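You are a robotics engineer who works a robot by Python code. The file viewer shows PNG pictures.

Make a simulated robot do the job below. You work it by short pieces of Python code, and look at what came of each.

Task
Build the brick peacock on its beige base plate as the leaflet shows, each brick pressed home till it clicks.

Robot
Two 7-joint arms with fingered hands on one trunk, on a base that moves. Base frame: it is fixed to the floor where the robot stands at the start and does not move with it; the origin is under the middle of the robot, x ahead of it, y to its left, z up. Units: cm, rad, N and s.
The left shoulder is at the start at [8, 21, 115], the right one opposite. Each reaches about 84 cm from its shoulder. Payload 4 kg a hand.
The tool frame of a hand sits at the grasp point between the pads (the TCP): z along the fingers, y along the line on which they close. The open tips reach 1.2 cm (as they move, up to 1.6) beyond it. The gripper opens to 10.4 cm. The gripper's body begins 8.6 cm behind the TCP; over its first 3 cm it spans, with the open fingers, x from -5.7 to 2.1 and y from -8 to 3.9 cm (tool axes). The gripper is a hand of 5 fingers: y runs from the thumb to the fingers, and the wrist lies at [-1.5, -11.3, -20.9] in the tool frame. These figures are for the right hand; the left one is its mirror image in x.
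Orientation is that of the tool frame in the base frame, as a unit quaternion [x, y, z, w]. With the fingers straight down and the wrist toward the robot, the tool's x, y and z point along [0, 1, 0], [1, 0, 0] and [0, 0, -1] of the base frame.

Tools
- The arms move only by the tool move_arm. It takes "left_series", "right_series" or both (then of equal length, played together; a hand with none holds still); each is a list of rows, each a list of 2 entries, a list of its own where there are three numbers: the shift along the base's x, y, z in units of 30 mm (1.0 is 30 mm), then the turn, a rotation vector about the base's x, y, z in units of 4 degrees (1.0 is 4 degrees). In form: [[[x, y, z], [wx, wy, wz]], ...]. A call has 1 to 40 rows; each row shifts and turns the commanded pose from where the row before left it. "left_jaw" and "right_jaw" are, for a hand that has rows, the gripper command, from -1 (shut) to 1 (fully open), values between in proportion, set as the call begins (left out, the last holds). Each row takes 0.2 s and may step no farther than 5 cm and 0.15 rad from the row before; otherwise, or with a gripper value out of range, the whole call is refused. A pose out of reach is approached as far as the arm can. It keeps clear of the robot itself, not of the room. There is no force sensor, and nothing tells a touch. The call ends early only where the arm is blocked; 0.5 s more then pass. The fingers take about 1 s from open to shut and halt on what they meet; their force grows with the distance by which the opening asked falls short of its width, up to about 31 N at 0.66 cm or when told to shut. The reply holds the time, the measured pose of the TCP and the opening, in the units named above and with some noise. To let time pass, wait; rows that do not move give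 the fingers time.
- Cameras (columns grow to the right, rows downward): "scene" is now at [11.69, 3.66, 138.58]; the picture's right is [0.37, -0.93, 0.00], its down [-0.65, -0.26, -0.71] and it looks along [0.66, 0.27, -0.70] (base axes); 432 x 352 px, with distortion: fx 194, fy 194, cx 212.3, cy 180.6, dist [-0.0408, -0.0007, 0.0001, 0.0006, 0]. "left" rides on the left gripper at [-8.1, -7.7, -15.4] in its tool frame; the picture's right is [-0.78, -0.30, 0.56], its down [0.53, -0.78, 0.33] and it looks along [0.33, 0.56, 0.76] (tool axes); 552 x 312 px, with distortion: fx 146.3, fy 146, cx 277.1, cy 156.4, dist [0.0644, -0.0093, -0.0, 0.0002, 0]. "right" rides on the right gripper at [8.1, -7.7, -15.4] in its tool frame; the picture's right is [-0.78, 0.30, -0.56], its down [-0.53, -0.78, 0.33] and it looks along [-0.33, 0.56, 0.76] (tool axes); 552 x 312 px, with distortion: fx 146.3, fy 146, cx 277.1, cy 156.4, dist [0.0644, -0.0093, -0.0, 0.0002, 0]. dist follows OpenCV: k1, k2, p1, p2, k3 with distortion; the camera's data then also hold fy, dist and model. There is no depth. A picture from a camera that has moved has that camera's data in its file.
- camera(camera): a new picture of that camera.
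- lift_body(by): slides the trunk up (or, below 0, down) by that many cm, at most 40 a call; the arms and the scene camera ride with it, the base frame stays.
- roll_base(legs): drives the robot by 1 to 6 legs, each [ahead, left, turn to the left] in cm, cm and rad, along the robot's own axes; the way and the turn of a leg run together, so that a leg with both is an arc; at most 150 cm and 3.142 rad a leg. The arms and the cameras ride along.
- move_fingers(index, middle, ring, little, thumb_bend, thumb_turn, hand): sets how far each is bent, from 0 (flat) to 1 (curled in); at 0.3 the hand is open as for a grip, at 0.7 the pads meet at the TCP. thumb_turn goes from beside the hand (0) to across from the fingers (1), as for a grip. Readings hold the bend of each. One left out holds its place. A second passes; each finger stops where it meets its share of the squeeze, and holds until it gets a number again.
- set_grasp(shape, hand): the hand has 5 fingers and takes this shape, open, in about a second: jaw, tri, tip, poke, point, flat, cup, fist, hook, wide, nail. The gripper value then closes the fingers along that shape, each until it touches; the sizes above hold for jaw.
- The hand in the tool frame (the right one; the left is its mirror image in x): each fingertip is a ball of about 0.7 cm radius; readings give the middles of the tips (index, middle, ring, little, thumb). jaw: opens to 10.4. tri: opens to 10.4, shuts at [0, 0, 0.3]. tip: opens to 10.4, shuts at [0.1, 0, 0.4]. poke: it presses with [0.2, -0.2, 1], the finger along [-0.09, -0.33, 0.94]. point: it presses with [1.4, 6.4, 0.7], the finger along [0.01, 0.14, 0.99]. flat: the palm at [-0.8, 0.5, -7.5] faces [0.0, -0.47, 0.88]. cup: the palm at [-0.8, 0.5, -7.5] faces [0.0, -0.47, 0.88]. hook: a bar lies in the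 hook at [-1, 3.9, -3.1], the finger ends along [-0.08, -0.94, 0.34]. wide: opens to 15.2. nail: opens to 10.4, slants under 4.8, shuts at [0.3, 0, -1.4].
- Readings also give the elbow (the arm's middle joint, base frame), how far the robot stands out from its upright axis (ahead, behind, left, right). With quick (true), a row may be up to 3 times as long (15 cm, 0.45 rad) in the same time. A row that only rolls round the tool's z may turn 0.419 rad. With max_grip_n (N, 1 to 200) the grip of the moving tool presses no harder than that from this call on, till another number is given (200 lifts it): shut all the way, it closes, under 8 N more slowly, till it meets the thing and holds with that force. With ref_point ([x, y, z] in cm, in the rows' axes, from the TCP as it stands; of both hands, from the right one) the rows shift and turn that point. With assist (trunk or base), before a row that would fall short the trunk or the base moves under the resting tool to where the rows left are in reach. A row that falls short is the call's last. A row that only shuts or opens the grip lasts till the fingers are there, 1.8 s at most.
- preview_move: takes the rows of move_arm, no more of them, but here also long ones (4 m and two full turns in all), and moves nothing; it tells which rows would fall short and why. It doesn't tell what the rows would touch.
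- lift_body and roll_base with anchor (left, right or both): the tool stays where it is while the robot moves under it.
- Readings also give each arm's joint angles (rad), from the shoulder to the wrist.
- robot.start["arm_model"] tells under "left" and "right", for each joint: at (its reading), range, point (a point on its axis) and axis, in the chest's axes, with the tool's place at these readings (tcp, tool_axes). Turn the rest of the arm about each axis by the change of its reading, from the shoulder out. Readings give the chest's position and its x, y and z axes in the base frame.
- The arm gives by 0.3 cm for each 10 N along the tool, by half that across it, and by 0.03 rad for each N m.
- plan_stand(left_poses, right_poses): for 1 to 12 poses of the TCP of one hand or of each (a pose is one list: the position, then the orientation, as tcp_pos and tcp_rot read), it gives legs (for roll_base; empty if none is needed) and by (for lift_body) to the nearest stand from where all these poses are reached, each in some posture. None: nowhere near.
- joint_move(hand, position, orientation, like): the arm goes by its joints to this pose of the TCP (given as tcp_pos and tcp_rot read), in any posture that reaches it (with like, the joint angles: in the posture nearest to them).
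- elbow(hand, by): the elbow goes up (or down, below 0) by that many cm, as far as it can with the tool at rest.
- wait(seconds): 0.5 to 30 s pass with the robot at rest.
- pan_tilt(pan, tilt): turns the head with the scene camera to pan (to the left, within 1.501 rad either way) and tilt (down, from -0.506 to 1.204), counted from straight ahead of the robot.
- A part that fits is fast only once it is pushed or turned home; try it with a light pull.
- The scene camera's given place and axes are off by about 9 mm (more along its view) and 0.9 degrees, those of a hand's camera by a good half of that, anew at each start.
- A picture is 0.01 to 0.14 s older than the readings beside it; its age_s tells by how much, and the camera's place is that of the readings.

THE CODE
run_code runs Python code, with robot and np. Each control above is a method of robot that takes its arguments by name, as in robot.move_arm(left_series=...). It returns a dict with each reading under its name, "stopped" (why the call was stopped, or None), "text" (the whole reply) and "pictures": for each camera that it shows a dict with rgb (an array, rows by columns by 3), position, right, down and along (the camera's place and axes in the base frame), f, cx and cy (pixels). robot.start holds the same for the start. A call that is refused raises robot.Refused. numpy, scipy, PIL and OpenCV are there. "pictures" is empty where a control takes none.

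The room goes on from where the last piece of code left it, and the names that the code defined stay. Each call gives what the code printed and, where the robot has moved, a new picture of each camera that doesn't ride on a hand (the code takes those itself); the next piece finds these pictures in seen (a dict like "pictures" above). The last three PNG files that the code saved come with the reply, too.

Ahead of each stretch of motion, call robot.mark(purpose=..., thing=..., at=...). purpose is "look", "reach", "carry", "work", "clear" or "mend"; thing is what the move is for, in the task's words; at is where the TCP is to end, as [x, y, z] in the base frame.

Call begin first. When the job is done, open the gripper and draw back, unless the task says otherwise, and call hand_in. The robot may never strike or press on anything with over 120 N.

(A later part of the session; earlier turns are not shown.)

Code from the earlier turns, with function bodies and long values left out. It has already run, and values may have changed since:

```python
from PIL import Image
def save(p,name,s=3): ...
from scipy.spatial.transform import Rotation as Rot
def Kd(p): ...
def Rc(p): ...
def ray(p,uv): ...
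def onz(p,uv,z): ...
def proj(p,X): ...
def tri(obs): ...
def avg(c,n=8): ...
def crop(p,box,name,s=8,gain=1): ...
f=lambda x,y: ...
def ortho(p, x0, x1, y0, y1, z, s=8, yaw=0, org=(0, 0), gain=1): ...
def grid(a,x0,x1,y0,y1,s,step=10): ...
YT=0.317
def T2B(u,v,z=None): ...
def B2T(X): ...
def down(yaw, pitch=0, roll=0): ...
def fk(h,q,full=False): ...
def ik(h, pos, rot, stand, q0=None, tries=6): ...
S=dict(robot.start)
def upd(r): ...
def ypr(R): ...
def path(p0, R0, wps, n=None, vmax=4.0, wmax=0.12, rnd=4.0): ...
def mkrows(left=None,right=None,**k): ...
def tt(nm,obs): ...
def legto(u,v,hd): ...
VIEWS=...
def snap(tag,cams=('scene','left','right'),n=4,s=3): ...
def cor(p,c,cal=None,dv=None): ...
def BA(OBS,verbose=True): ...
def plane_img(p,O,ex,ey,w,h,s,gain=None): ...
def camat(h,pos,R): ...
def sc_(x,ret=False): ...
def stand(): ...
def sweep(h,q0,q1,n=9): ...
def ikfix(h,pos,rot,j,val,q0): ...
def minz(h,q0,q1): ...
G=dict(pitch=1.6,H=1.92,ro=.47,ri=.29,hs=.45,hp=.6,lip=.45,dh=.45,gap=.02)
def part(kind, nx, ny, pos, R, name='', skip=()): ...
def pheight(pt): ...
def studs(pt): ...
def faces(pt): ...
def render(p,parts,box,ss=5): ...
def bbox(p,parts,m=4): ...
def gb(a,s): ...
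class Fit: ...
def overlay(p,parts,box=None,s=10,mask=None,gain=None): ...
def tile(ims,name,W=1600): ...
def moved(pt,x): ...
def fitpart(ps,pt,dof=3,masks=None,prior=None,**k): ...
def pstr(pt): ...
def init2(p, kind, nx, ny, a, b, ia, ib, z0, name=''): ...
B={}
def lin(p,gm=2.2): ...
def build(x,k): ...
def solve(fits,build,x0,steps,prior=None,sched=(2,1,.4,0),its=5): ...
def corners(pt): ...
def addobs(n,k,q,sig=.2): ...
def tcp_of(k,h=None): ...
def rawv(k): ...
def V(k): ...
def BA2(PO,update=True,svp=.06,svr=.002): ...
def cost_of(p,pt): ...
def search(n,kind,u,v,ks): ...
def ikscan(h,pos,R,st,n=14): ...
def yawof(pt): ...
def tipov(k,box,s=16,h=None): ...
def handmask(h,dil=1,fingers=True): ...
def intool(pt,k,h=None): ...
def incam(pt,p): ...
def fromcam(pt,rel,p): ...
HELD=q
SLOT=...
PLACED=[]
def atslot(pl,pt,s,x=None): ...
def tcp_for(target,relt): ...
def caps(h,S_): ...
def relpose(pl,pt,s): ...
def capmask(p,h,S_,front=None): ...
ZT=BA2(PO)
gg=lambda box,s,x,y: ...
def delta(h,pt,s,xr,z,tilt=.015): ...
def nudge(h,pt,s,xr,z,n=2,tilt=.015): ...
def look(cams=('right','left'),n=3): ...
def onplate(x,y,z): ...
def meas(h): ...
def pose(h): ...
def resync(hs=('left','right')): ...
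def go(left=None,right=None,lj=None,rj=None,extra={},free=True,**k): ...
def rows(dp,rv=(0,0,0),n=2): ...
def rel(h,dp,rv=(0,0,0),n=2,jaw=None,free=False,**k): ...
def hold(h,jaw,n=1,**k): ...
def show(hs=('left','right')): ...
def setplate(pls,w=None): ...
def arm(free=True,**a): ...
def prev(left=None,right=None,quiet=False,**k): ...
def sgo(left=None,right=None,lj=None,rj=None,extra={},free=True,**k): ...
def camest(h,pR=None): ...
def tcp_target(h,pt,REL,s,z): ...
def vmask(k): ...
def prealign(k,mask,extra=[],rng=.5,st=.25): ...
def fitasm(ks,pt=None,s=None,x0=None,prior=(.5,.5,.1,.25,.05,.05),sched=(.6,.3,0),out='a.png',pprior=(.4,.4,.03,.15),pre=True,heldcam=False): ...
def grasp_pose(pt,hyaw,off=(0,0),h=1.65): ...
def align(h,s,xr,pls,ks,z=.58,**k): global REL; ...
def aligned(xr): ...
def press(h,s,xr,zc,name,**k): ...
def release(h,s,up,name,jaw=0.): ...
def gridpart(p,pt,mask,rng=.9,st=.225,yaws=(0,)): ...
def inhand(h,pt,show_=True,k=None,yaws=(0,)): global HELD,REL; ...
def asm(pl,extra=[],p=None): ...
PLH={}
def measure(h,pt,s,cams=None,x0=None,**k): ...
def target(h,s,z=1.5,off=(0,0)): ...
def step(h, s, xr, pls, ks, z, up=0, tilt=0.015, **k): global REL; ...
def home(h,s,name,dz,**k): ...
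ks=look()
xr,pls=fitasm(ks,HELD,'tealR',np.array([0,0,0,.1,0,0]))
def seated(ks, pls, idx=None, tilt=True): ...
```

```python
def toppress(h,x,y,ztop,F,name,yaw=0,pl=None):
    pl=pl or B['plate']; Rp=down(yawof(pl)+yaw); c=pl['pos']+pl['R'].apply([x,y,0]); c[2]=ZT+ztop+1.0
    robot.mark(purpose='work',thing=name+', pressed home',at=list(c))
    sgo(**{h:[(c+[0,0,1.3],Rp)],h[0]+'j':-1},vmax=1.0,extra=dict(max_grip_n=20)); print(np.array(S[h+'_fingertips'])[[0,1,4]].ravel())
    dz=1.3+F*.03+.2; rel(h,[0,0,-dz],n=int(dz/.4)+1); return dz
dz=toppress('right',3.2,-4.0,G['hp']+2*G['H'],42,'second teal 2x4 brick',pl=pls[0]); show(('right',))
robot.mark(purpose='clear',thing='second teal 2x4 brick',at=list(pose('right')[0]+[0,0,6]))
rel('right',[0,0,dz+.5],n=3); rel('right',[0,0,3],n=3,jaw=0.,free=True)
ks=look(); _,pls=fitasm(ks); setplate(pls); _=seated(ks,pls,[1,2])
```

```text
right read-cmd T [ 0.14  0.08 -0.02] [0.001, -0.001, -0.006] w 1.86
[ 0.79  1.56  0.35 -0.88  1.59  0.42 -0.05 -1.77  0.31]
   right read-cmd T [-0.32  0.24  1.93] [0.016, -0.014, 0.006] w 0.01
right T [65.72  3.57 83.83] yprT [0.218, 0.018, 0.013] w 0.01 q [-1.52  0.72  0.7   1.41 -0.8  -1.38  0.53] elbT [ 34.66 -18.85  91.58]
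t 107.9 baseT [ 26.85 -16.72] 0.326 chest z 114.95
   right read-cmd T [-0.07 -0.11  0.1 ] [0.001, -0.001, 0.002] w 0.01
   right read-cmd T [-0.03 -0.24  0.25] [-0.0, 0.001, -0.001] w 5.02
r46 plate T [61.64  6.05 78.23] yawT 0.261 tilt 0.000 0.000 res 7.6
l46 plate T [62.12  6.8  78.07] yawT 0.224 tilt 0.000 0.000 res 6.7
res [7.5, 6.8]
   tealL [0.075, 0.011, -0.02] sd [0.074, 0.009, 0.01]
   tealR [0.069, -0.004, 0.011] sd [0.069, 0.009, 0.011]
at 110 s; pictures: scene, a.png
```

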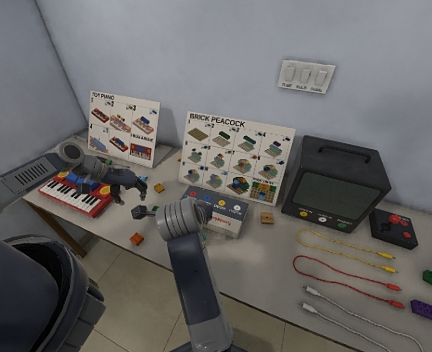

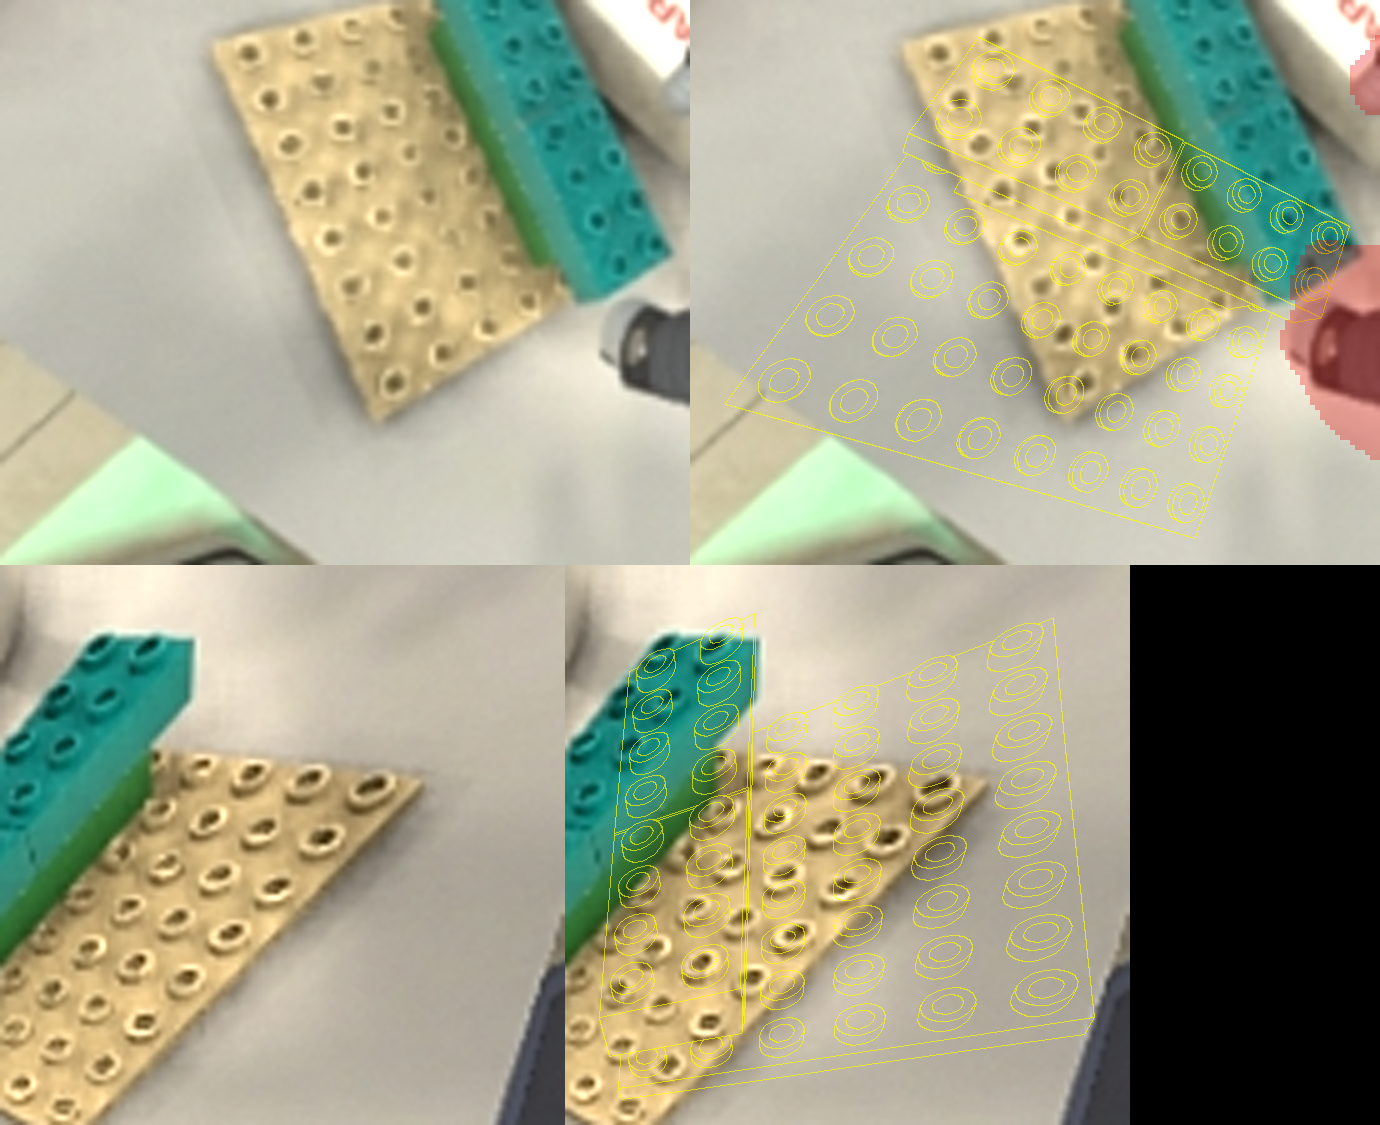

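```python
save(V(ks[0]),'right.png'); save(V(ks[1]),'left.png')
a=grid(ortho(V(ks[0]),52,80,-8,24,ZT+G['hp']+G['hs'],30,yaw=YT,gain=1.1),52,80,-8,24,30,2); Image.fromarray(a).save('a.png')
```

```text
at 110 s; pictures: right.png, left.png, a.png
```

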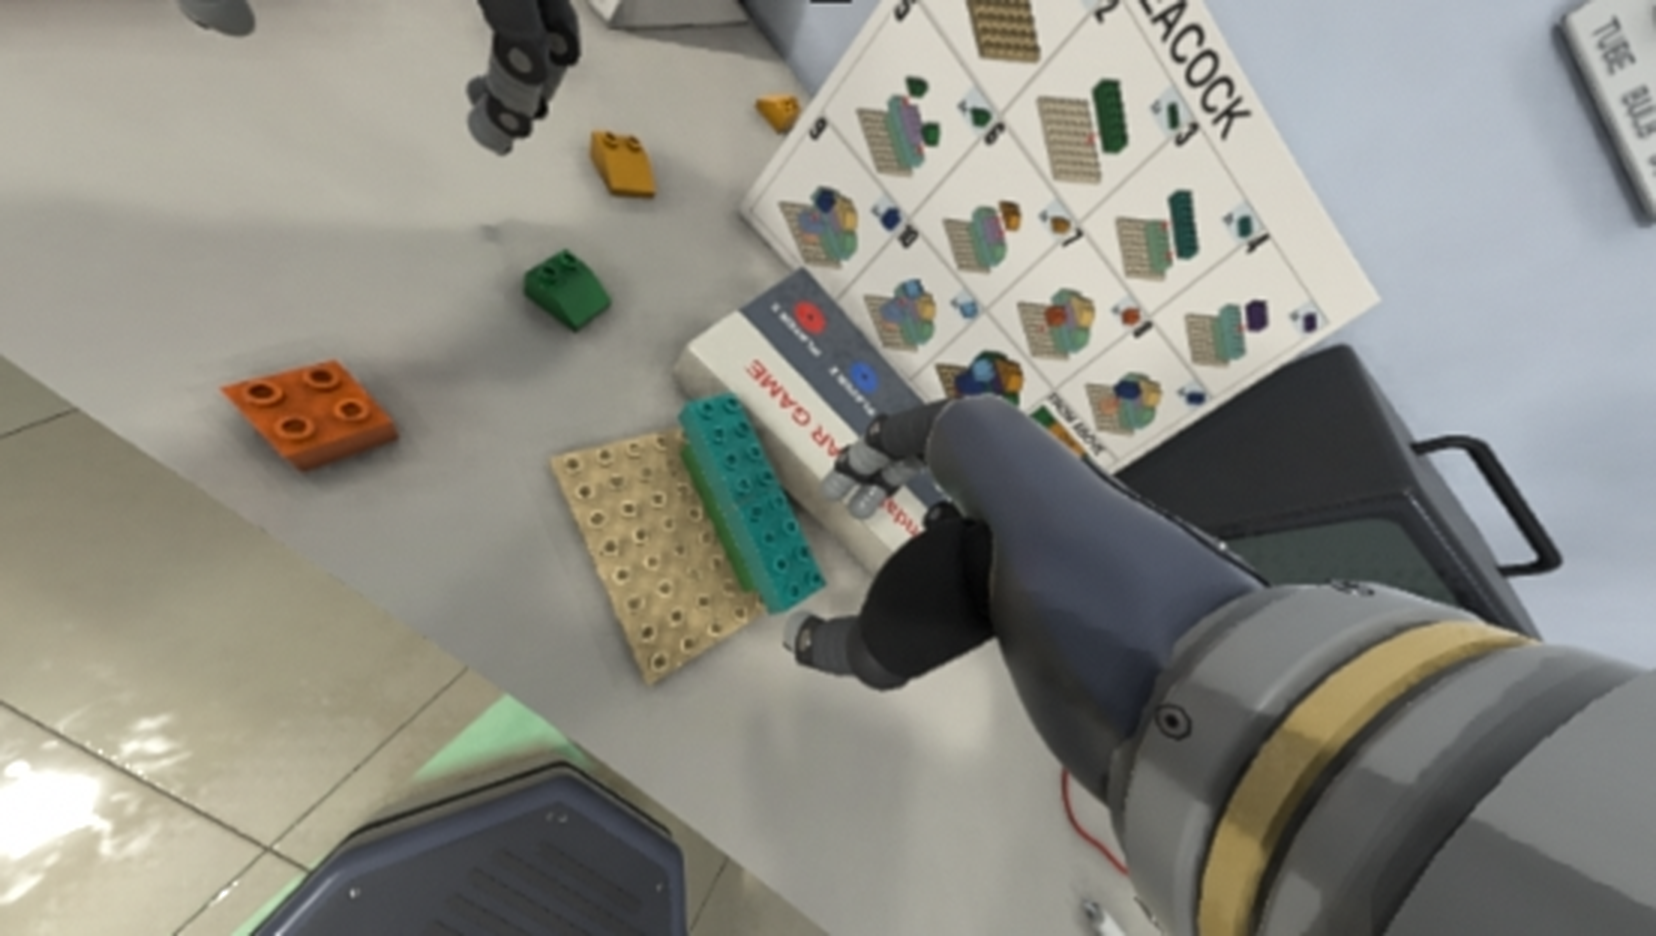

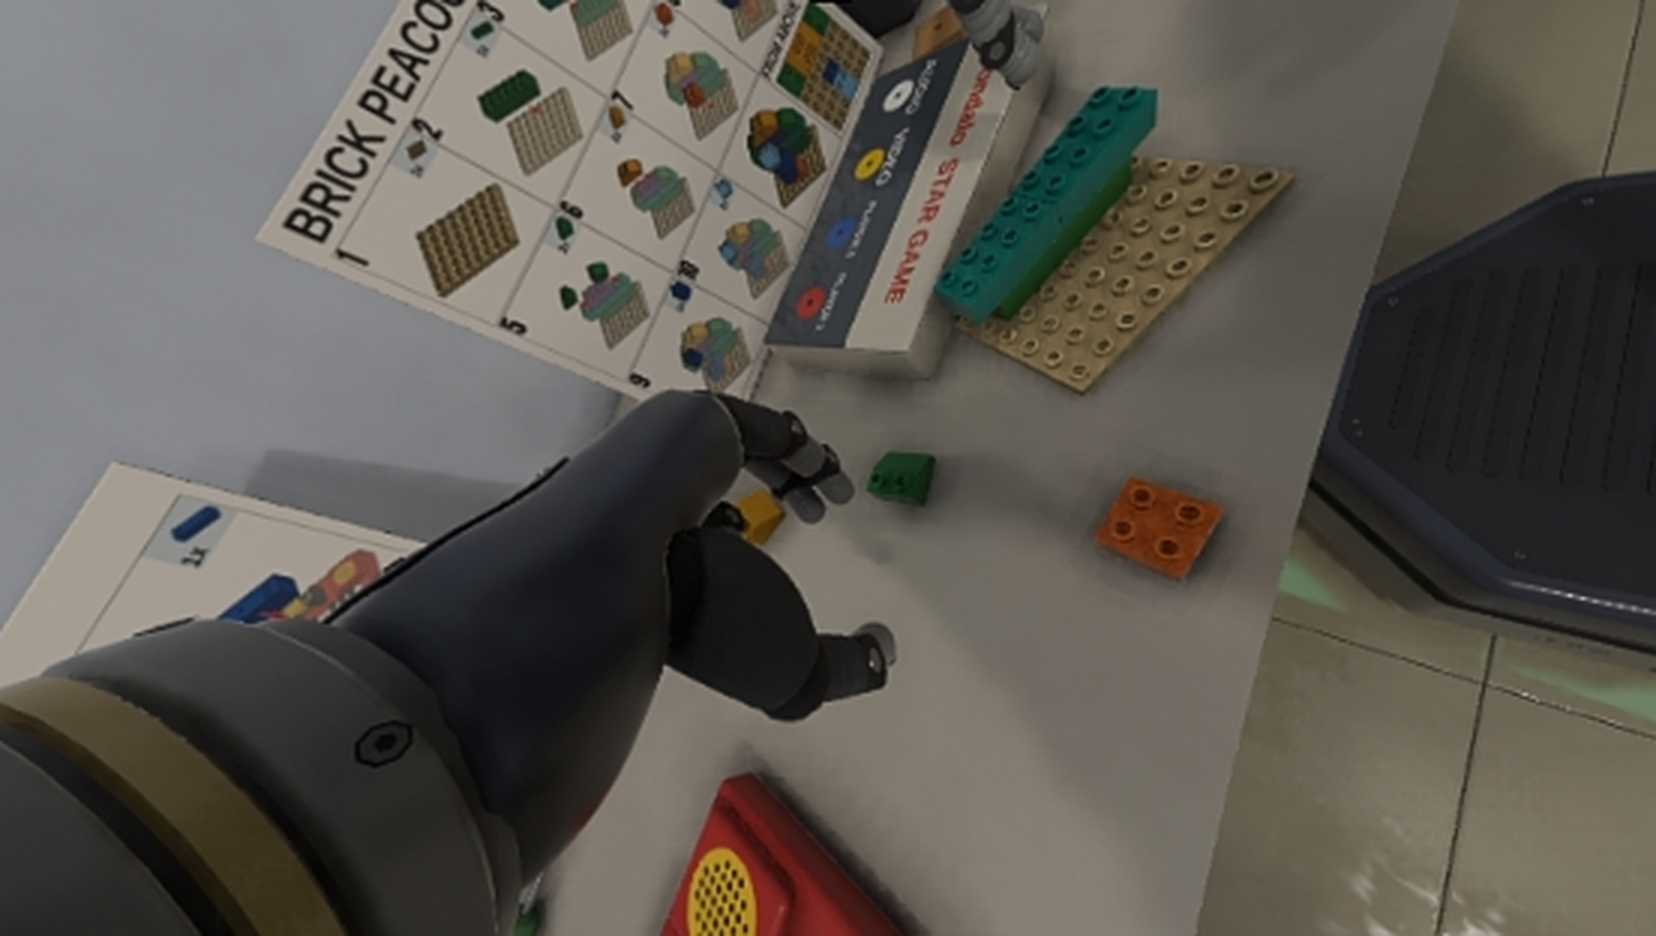

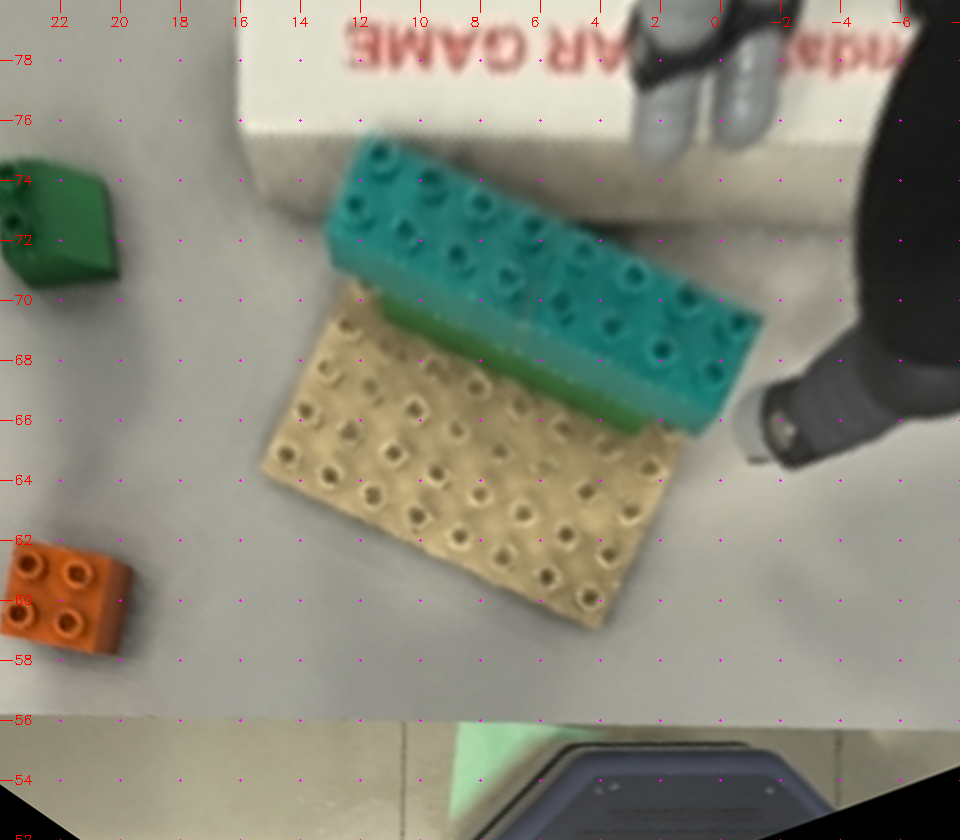

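```python
B['plate']=init2(V(ks[0]),'plate',6,8,(659,662),(572,464),0,7,ZT,'plate'); print(pstr(B['plate']))
_,pls=fitasm(ks); setplate(pls); _=seated(ks,pls,[0,1,2])
```

```text
plate T [66.05  7.68 77.89] yawT -0.440 tilt 0.000 0.000
r46 plate T [66.08  7.7  77.8 ] yawT -0.440 tilt 0.000 0.000 res 12.3
l46 plate T [66.1   7.95 77.73] yawT -0.440 tilt 0.000 0.000 res 10.2
res [12.2, 10.1]
   g26 [-0.016, -0.009, -0.016] sd [0.034, 0.007, 0.016]
   tealL [-0.031, 0.006, -0.002] sd [0.018, 0.004, 0.007]
   tealR [-0.036, 0.002, 0.006] sd [0.014, 0.004, 0.006]
at 110 s; pictures: a.png
```

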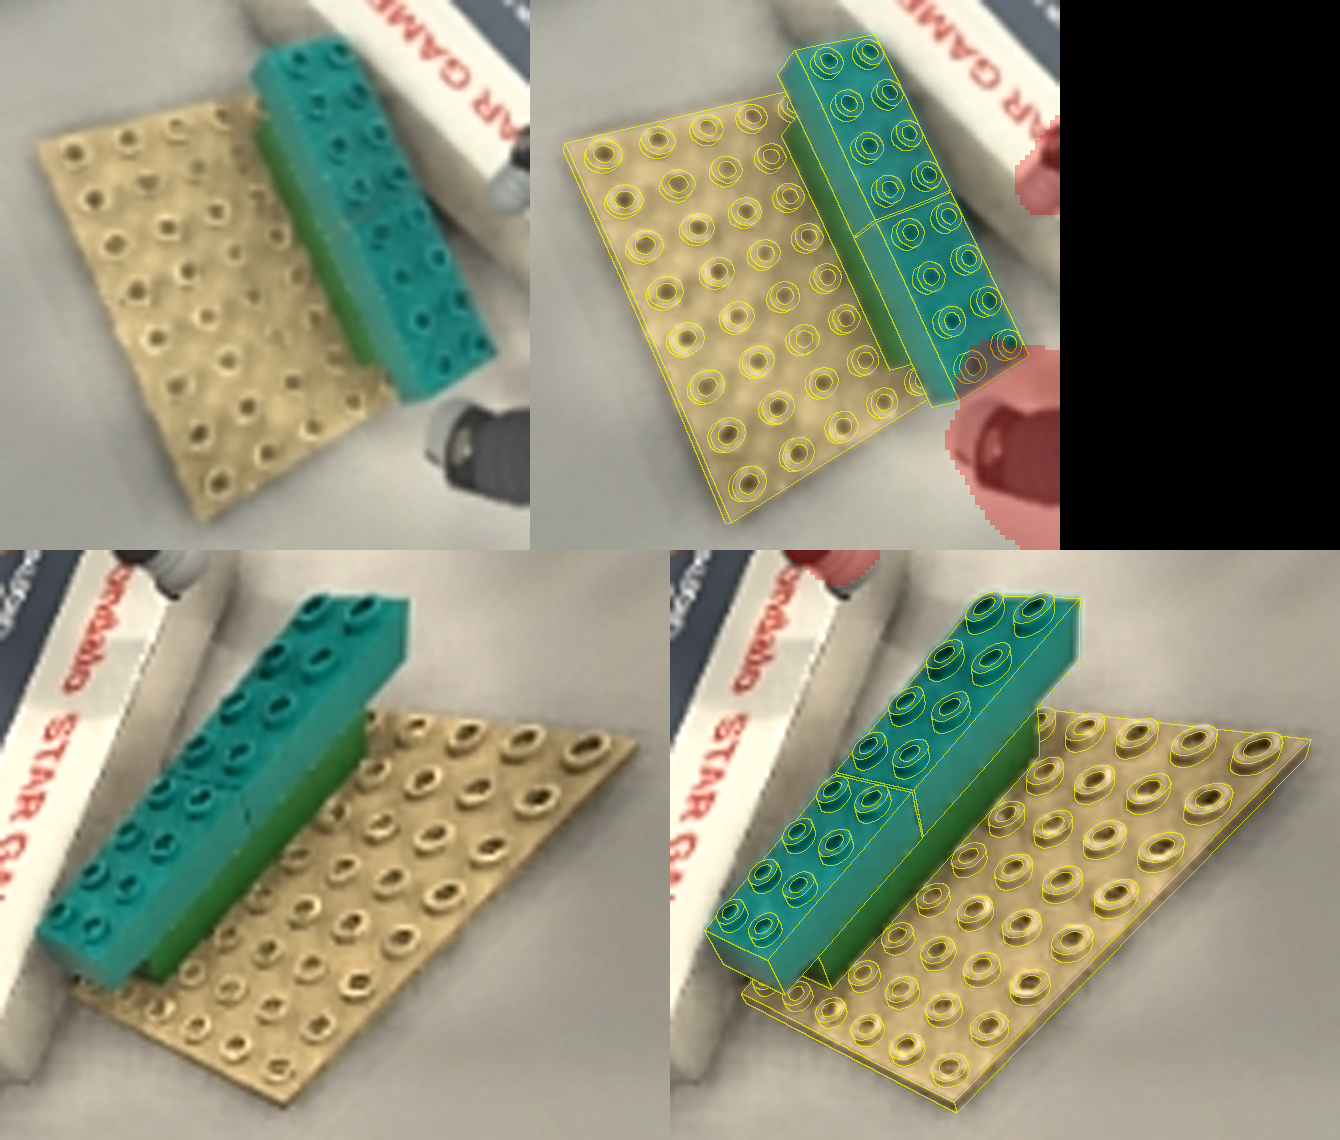

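```python
pl=pls[0]; Rg=down(yawof(pl)); pg=np.r_[(pl['pos']+pl['R'].apply([3.3,-3.0,0]))[:2],ZT+G['hp']+G['H']+1.8]
robot.mark(purpose='mend',thing='beige base plate, turned back square',at=list(pg))
sgo(right=[(pg+[0,0,3],Rg),(pg,Rg)],rnd=1.5,vmax=2.5)
hold('right',-1,max_grip_n=14); print(S['right_gripper_width'])
k=look(('right',)); _,p2=fitasm(k,out=None); pl=p2[0]
p0,R0=pose('right'); dy=YT+.06-yawof(pl); Rz=Rot.from_euler('z',dy); cen=T2B(64.3,6.8,pl['pos'][2])
pe=cen+Rz.apply(p0-pl['pos'])+[0,0,.05]; print(B2T(p0),B2T(pe))
sgo(right=[(pe,Rz*R0)],vmax=1.,wmax=.06,free=False)
hold('right',0.); rel('right',[0,0,4.5],n=3,free=True)
B['plate']['pos']=T2B(64.3,6.9,ZT); B['plate']['R']=Rot.from_euler('z',YT+.06)
ks=look(); _,pls=fitasm(ks); setplate(pls)
```

```text
right read-cmd T [-0.04 -0.21  0.04] [-0.006, -0.001, 0.001] w 5.19
   right read-cmd T [-0.03 -0.12  0.08] [-0.002, 0.0, 0.002] w 2.74
2.74
r47 plate T [65.92  7.72 77.74] yawT -0.434 tilt 0.000 0.000 res 13.1
[67.77  3.51 82.26] [67.93  3.97 82.31]
   right read-cmd T [0.02 0.07 0.01] [-0.003, 0.0, -0.003] w 2.54
   right read-cmd T [0.01 0.09 0.01] [-0.004, -0.001, -0.005] w 5.23
   right read-cmd T [-0.13 -0.17 -0.03] [-0.004, -0.001, -0.005] w 5.23
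r48 plate T [64.16  7.08 77.8 ] yawT 0.057 tilt 0.000 0.000 res 13.9
l48 plate T [64.22  7.36 77.73] yawT 0.055 tilt 0.000 0.000 res 10.3
at 119 s; pictures: scene, a.png
```

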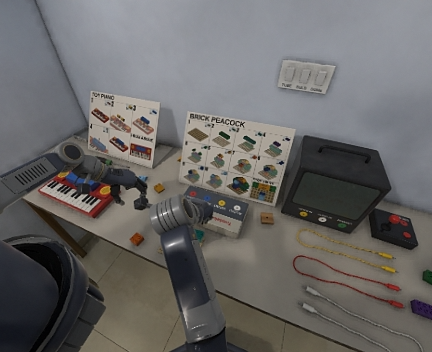

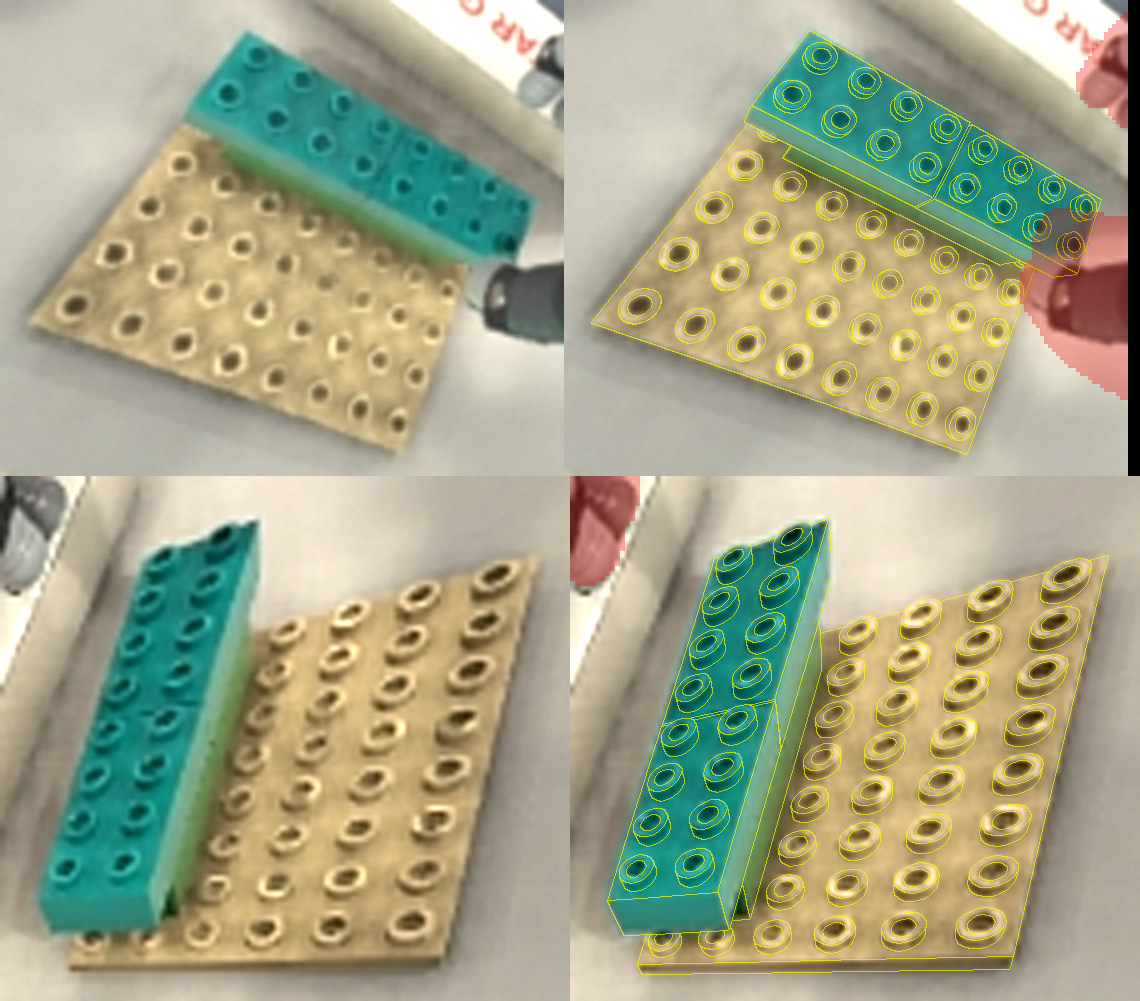

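```python
for k_,q in zip(ks,pls): PLH[VIEWS[k_][0]]=q['pos']-B['plate']['pos']
def locate(h,n,yaws=(0,),rng=.675):
    k=look((h,))[0]; p=V(k); m=vmask(k); q=gridpart(p,B[n],m,rng=rng,yaws=yaws); q,sd=fitpart([p],q,4,masks=[m],prior=[1,1,.3,.15],sched=(.6,.3,0)); print(k,pstr(B[n]),'->',pstr(q))
    tile(list(overlay(p,[q],bbox(p,[q],12),s=8,mask=m)),'c.png'); return q,k
def finalgrasp(h,q,k,hyaw,off=(0,0),hh=1.65,grip=14,ty=.15,tx=0):
    # relative move from the picture's own pose
    R=down(yawof(q)+hyaw); pg=q['pos']+q['R'].apply([off[0],off[1],0])+R.apply([tx,ty,0])+[0,0,hh]
    c=V(k); ce=camest(h); pg=pg+(ce['position']-c['position']); p0,R0=pose(h)
    sgo(**{h:[(np.r_[pg[:2],p0[2]-.4*(p0[2]-pg[2])],R),(pg,R)]},vmax=1.3,rnd=.4,free=False)
    hold(h,-1,max_grip_n=grip); hold(h,-1,n=2)
pt=B['pur']; pg,Rg=grasp_pose(pt,0)
robot.mark(purpose='reach',thing='purple 2x4 brick',at=list(pg))
p0,R0=pose('right'); sgo(right=[(T2B(66,-8,89),R0),(T2B(68,-50,89),Rg),(pg+[0,0,3],Rg)],rnd=5)
q,k=locate('right','pur')
finalgrasp('right',q,k,0); inhand('right',q)
```

```text
right read-cmd T [ 0.19  0.08 -0.08] [-0.004, 0.002, 0.004] w 5.23
r49 pur T [ 70.01 -64.46  77.89] yawT -0.063 tilt 0.000 0.000 -> pur T [ 70.1  -64.76  77.82] yawT -0.060 tilt 0.000 0.000
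   right read-cmd T [0.05 0.11 0.04] [-0.001, -0.006, -0.0] w 5.23
   right read-cmd T [0.04 0.13 0.01] [-0.001, -0.006, 0.003] w 2.56
   right read-cmd T [ 0.04  0.13 -0.  ] [-0.001, -0.006, 0.003] w 2.43
r50 pur T [ 69.69 -64.76  77.78] yawT -0.011 tilt 0.006 0.008 in tool [-0.05 -0.48  1.78] tips [ 0.88  1.72  0.42 -0.79  1.81  0.45 -0.01 -2.28  0.26]
at 127 s; pictures: scene, c.png, b.png
```

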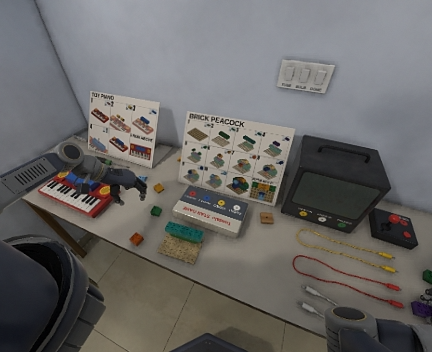

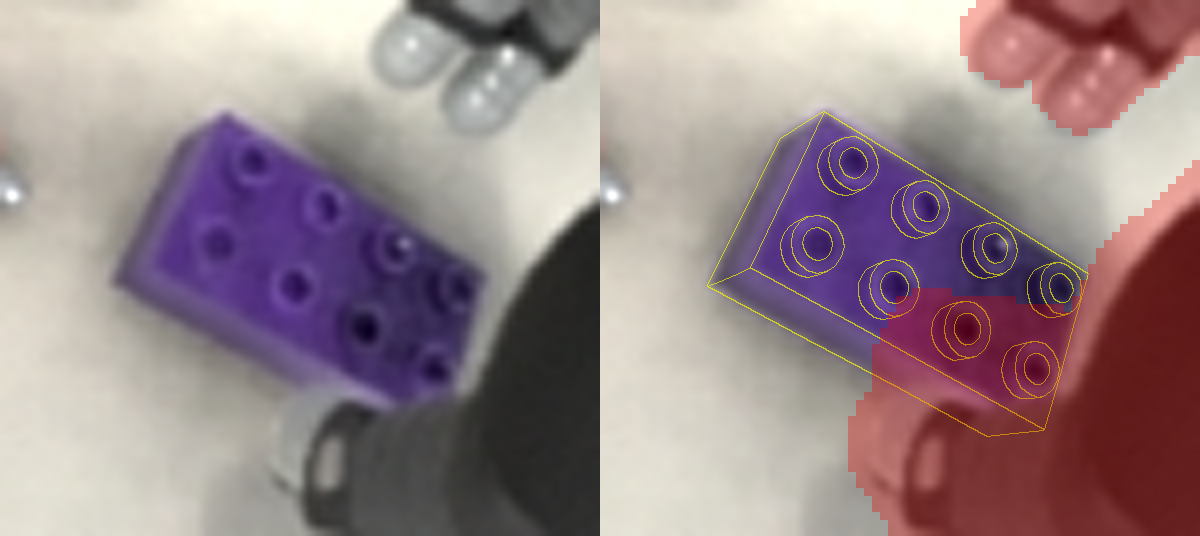

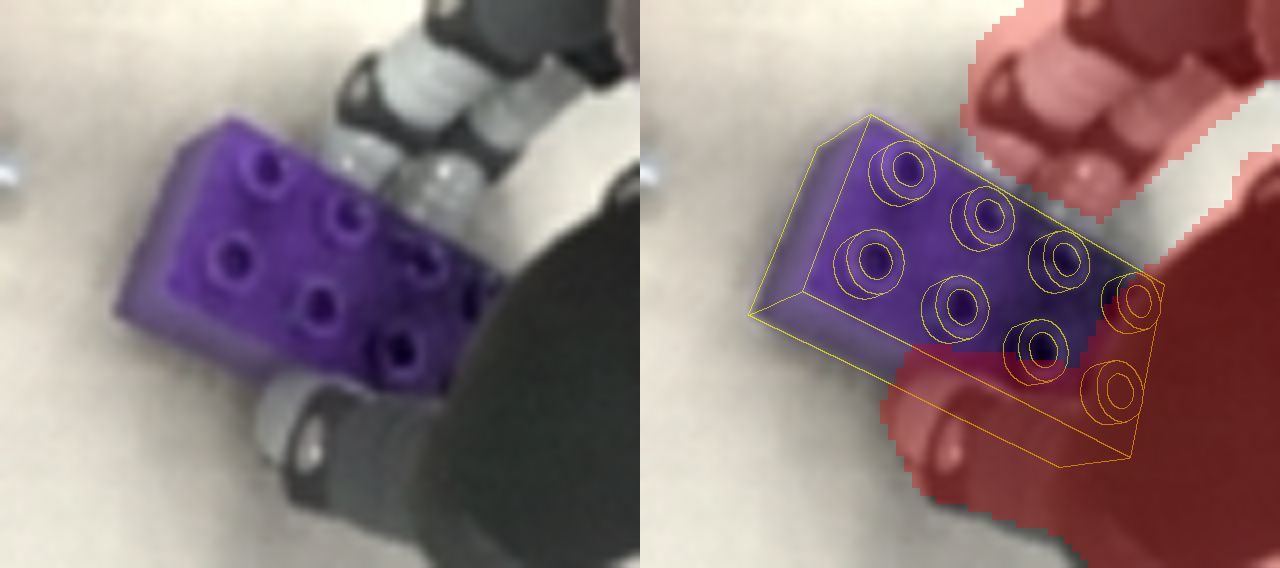

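```python
def tips(h): return np.array(S[h+'_fingertips'])[[0,1,4]].ravel()
def inlead(xr): return xr[3]<.375 and max(abs(xr[0]),abs(xr[1]))<.07
def setin(h,s,xr,pls,ks,tries=3,bias=np.zeros(6),**k):
    xr,pls,ks=step(h,s,xr+bias,pls,ks,.62,out=None,tilt=.02,**k)
    for i in range(tries):
        e=max(abs(xr[0]),abs(xr[1]))
        if e>.3 or abs(xr[2])>.05: print('large error'); return xr,pls,ks
        xr,pls,ks=step(h,s,xr,pls,ks,.2 if xr[3]>.48 else xr[3]-.02,up=(0 if e<.06 else .25) if xr[3]>.48 else .5,out=None,tilt=.03,**k); print(tips(h))
        if inlead(xr): break
    return xr,pls,ks
ph,Rh=target('right','pur',1.5); p0,R0=pose('right')
robot.mark(purpose='carry',thing='purple 2x4 brick',at=list(ph-[0,0,1.5]))
sgo(right=[(p0+[0,0,7],R0),(T2B(67,-25,90),Rh),(ph+[0,0,3.5],Rh),(ph,Rh)],rnd=2)
xr,pls,ks=measure('right',HELD,'pur')
```

```text
right read-cmd T [-0.17  0.33 -0.07] [0.003, 0.002, 0.0] w 2.43
r51 plate T [64.15  7.05 77.68] yawT 0.057 tilt 0.000 0.000 res 13.6
l51 plate T [64.23  7.34 77.71] yawT 0.054 tilt 0.000 0.000 res 10.5
rel: x,y,z [0.03 0.38 1.49] yaw,rx,ry [-0.01, 0.008, 0.001] sd [0.019, 0.023, 0.021, 0.005, 0.005, 0.008]
in-hand shift [-0.02 -0.03  0.14] [0.003, 0.011, 0.01]
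at 132 s; pictures: scene, a.png
```

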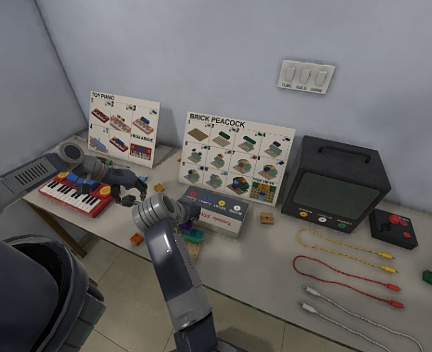

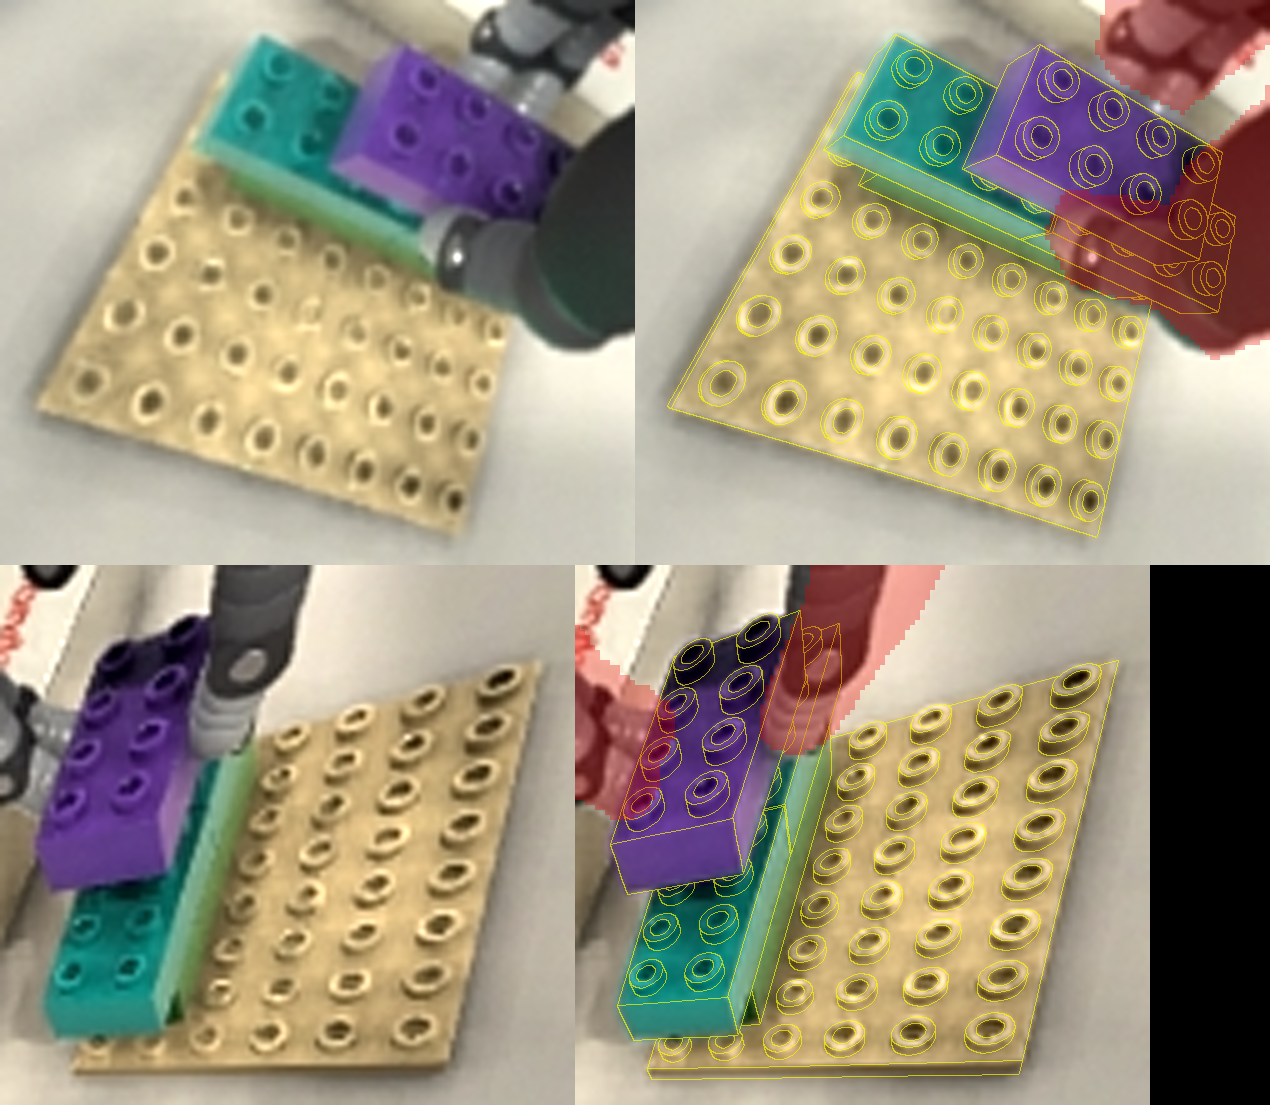

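```python
xr,pls,ks=setin('right','pur',xr,pls,ks)
if inlead(xr): xr,pls,ks=home('right','pur','purple 2x4 brick',1.65)
```

```text
right read-cmd T [-0.12  0.06  0.18] [0.002, -0.006, -0.001] w 2.43
r52 plate T [64.17  7.06 77.76] yawT 0.056 tilt 0.000 0.000 res 12.9
l52 plate T [64.22  7.34 77.73] yawT 0.055 tilt 0.000 0.000 res 10.5
rel: x,y,z [-0.11 -0.23  0.75] yaw,rx,ry [-0.002, 0.003, -0.007] sd [0.016, 0.021, 0.021, 0.004, 0.005, 0.007]
in-hand shift [ 0.02 -0.01 -0.01] [0.001, 0.005, 0.001]
   right read-cmd T [-0.04  0.17  0.11] [0.002, -0.006, -0.002] w 2.43
r53 plate T [64.23  7.28 77.65] yawT 0.058 tilt 0.000 0.000 res 12.7
l53 plate T [64.25  7.41 77.72] yawT 0.056 tilt 0.000 0.000 res 10.4
rel: x,y,z [ 0.06 -0.04  0.32] yaw,rx,ry [0.003, -0.002, -0.011] sd [0.019, 0.024, 0.023, 0.005, 0.006, 0.008]
in-hand shift [ 0.02 -0.01 -0.03] [0.004, 0.005, -0.007]
[ 0.88  1.72  0.42 -0.79  1.81  0.45 -0.01 -2.28  0.26]
   right read-cmd T [-0.02  0.26  1.32] [0.014, -0.012, 0.003] w 2.17
r54 plate T [64.22  7.16 77.73] yawT 0.057 tilt 0.000 0.000 res 13.6
l54 plate T [64.26  7.41 77.73] yawT 0.057 tilt 0.000 0.000 res 10.7
rel: x,y,z [ 0.07 -0.06 -0.05] yaw,rx,ry [0.002, -0.006, -0.014] sd [0.02, 0.025, 0.024, 0.005, 0.007, 0.008]
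in-hand shift [ 0.29  0.08 -0.05] [-0.009, 0.017, -0.011]
at 136 s; pictures: scene, a.png
```

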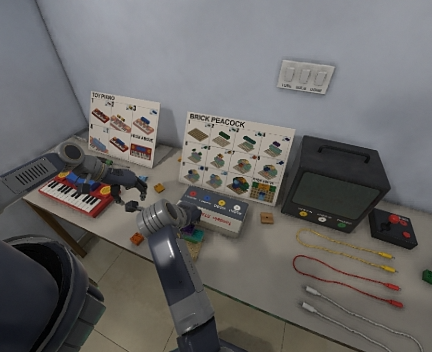

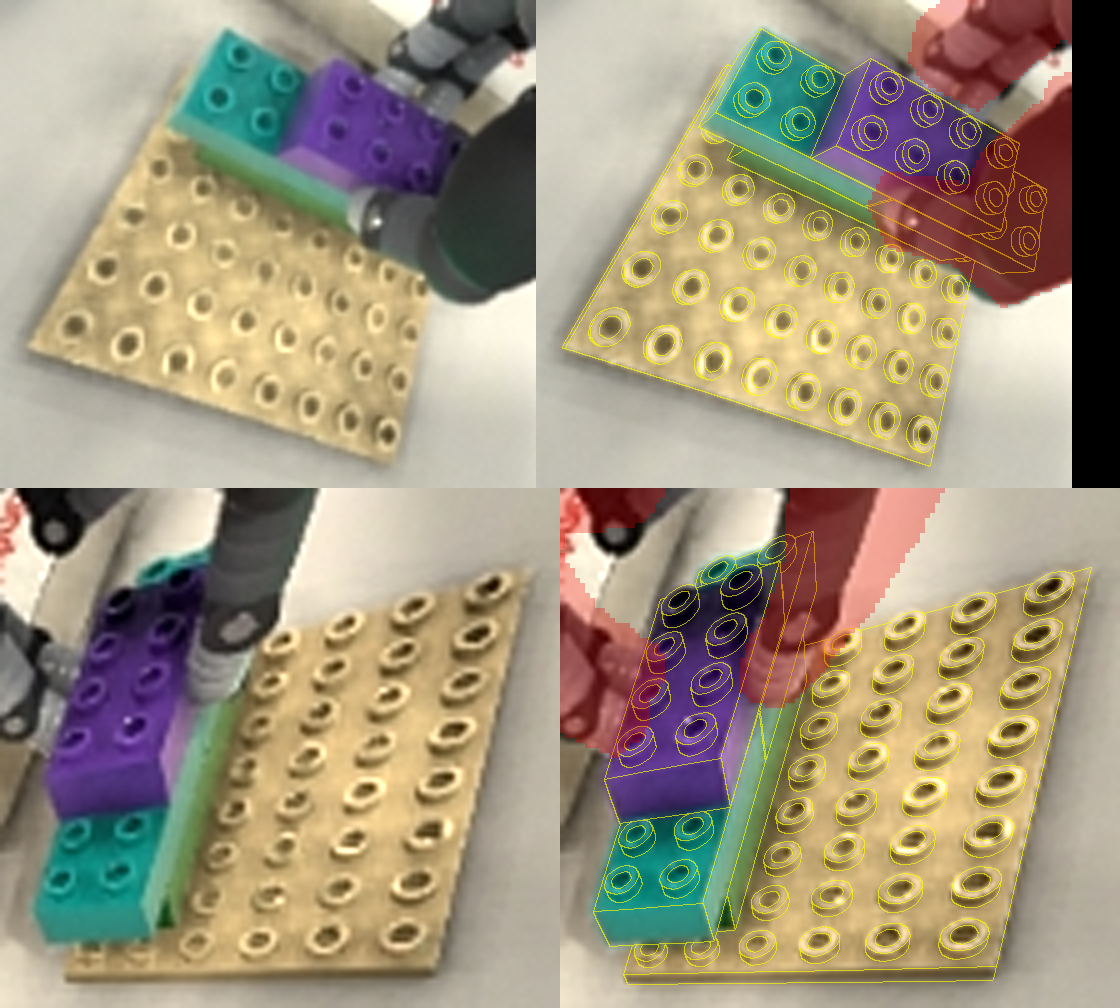

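```python
def letgo(h,s,name,up,jaw=0.,rise=4.5,cams=None):
    global ks,pls
    robot.mark(purpose='clear',thing=name,at=list(pose(h)[0]+[0,0,up+rise]))
    rel(h,[0,0,up],n=2); hold(h,jaw); PLACED.append((dict(HELD),s)); rel(h,[0,0,rise],n=3,free=True)
    ks=look(cams or (h,'left' if h=='right' else 'right')); _,pls=fitasm(ks); setplate(pls)
    for k_,q in zip(ks,pls): PLH[VIEWS[k_][0]]=q['pos']-B['plate']['pos']
    return seated(ks,pls,[len(PLACED)-1])
_=letgo('right','pur','purple 2x4 brick',1.05)
```

```text
right read-cmd T [0.06 0.36 0.39] [0.006, -0.003, 0.003] w 2.16
   right read-cmd T [ 0.04  0.06 -0.03] [0.003, -0.003, -0.002] w 5.21
   right read-cmd T [0.   0.07 0.16] [0.003, -0.003, -0.002] w 5.21
r55 plate T [64.32  7.14 77.73] yawT 0.044 tilt 0.000 0.000 res 14.7
l55 plate T [64.2   7.42 77.68] yawT 0.042 tilt 0.000 0.000 res 10.5
res [14.6, 10.4]
   pur [0.004, -0.004, 0.001] sd [0.014, 0.004, 0.005]
at 140 s; pictures: scene, a.png
```

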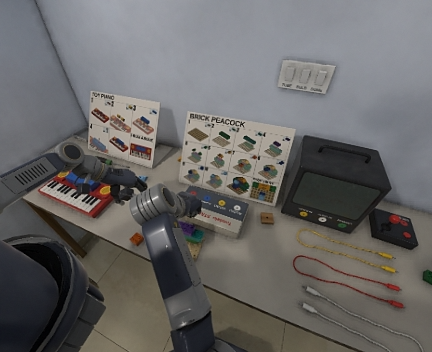

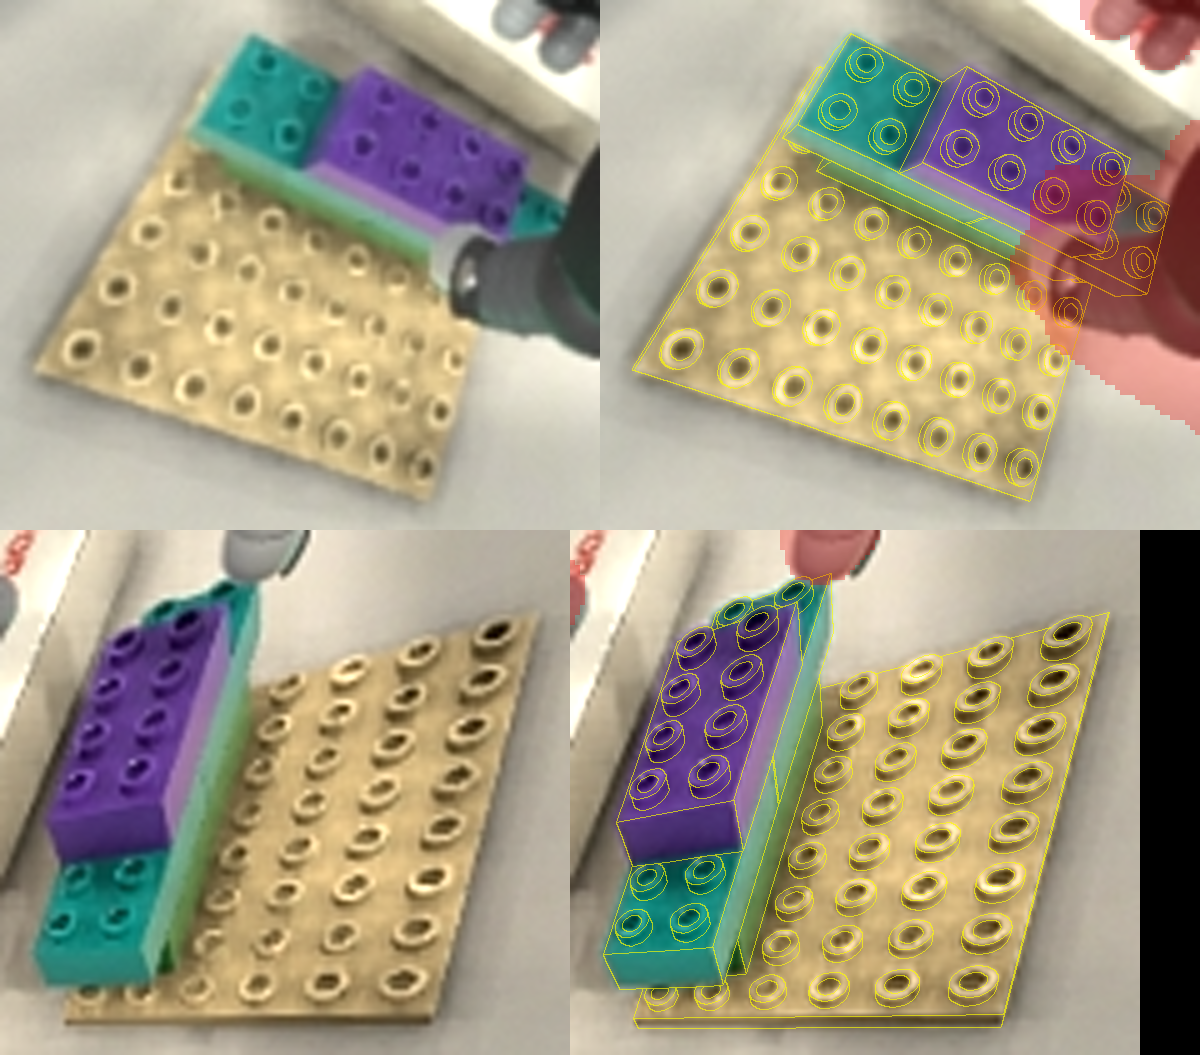

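```python
pt=B['gsR']; pg,Rg=grasp_pose(pt,-np.pi/2,(.1,0),1.3)
robot.mark(purpose='reach',thing='right green slope brick',at=list(pg))
p0,R0=pose('right'); sgo(right=[(T2B(68,-10,90),R0),(T2B(74,-55,89),Rg),(pg+[0,0,3.3],Rg)],rnd=5)
q,k=locate('right','gsR')
finalgrasp('right',q,k,-np.pi/2,(.1,0),1.3,ty=.3); inhand('right',q)
```

```text
right read-cmd T [0.21 0.17 0.21] [0.005, 0.003, 0.004] w 5.21
r56 gsR T [ 80.98 -69.07  77.89] yawT 1.247 tilt 0.000 0.000 -> gsR T [ 81.08 -69.33  77.95] yawT 1.235 tilt 0.000 0.000
   right read-cmd T [0.02 0.03 0.07] [0.002, -0.008, 0.002] w 5.18
   right read-cmd T [-0.11  0.07  0.05] [0.004, -0.003, 0.002] w 4.34
   right read-cmd T [0.04 0.04 0.07] [0.003, -0.005, 0.002] w 2.7
r57 gsR T [ 80.09 -68.93  77.94] yawT 1.225 tilt 0.005 -0.010 in tool [-0.03 -1.21  1.22] tips [ 0.91  1.16  0.43 -0.71  1.12  0.43 -0.01 -3.31  0.28]
at 148 s; pictures: scene, c.png, b.png
```

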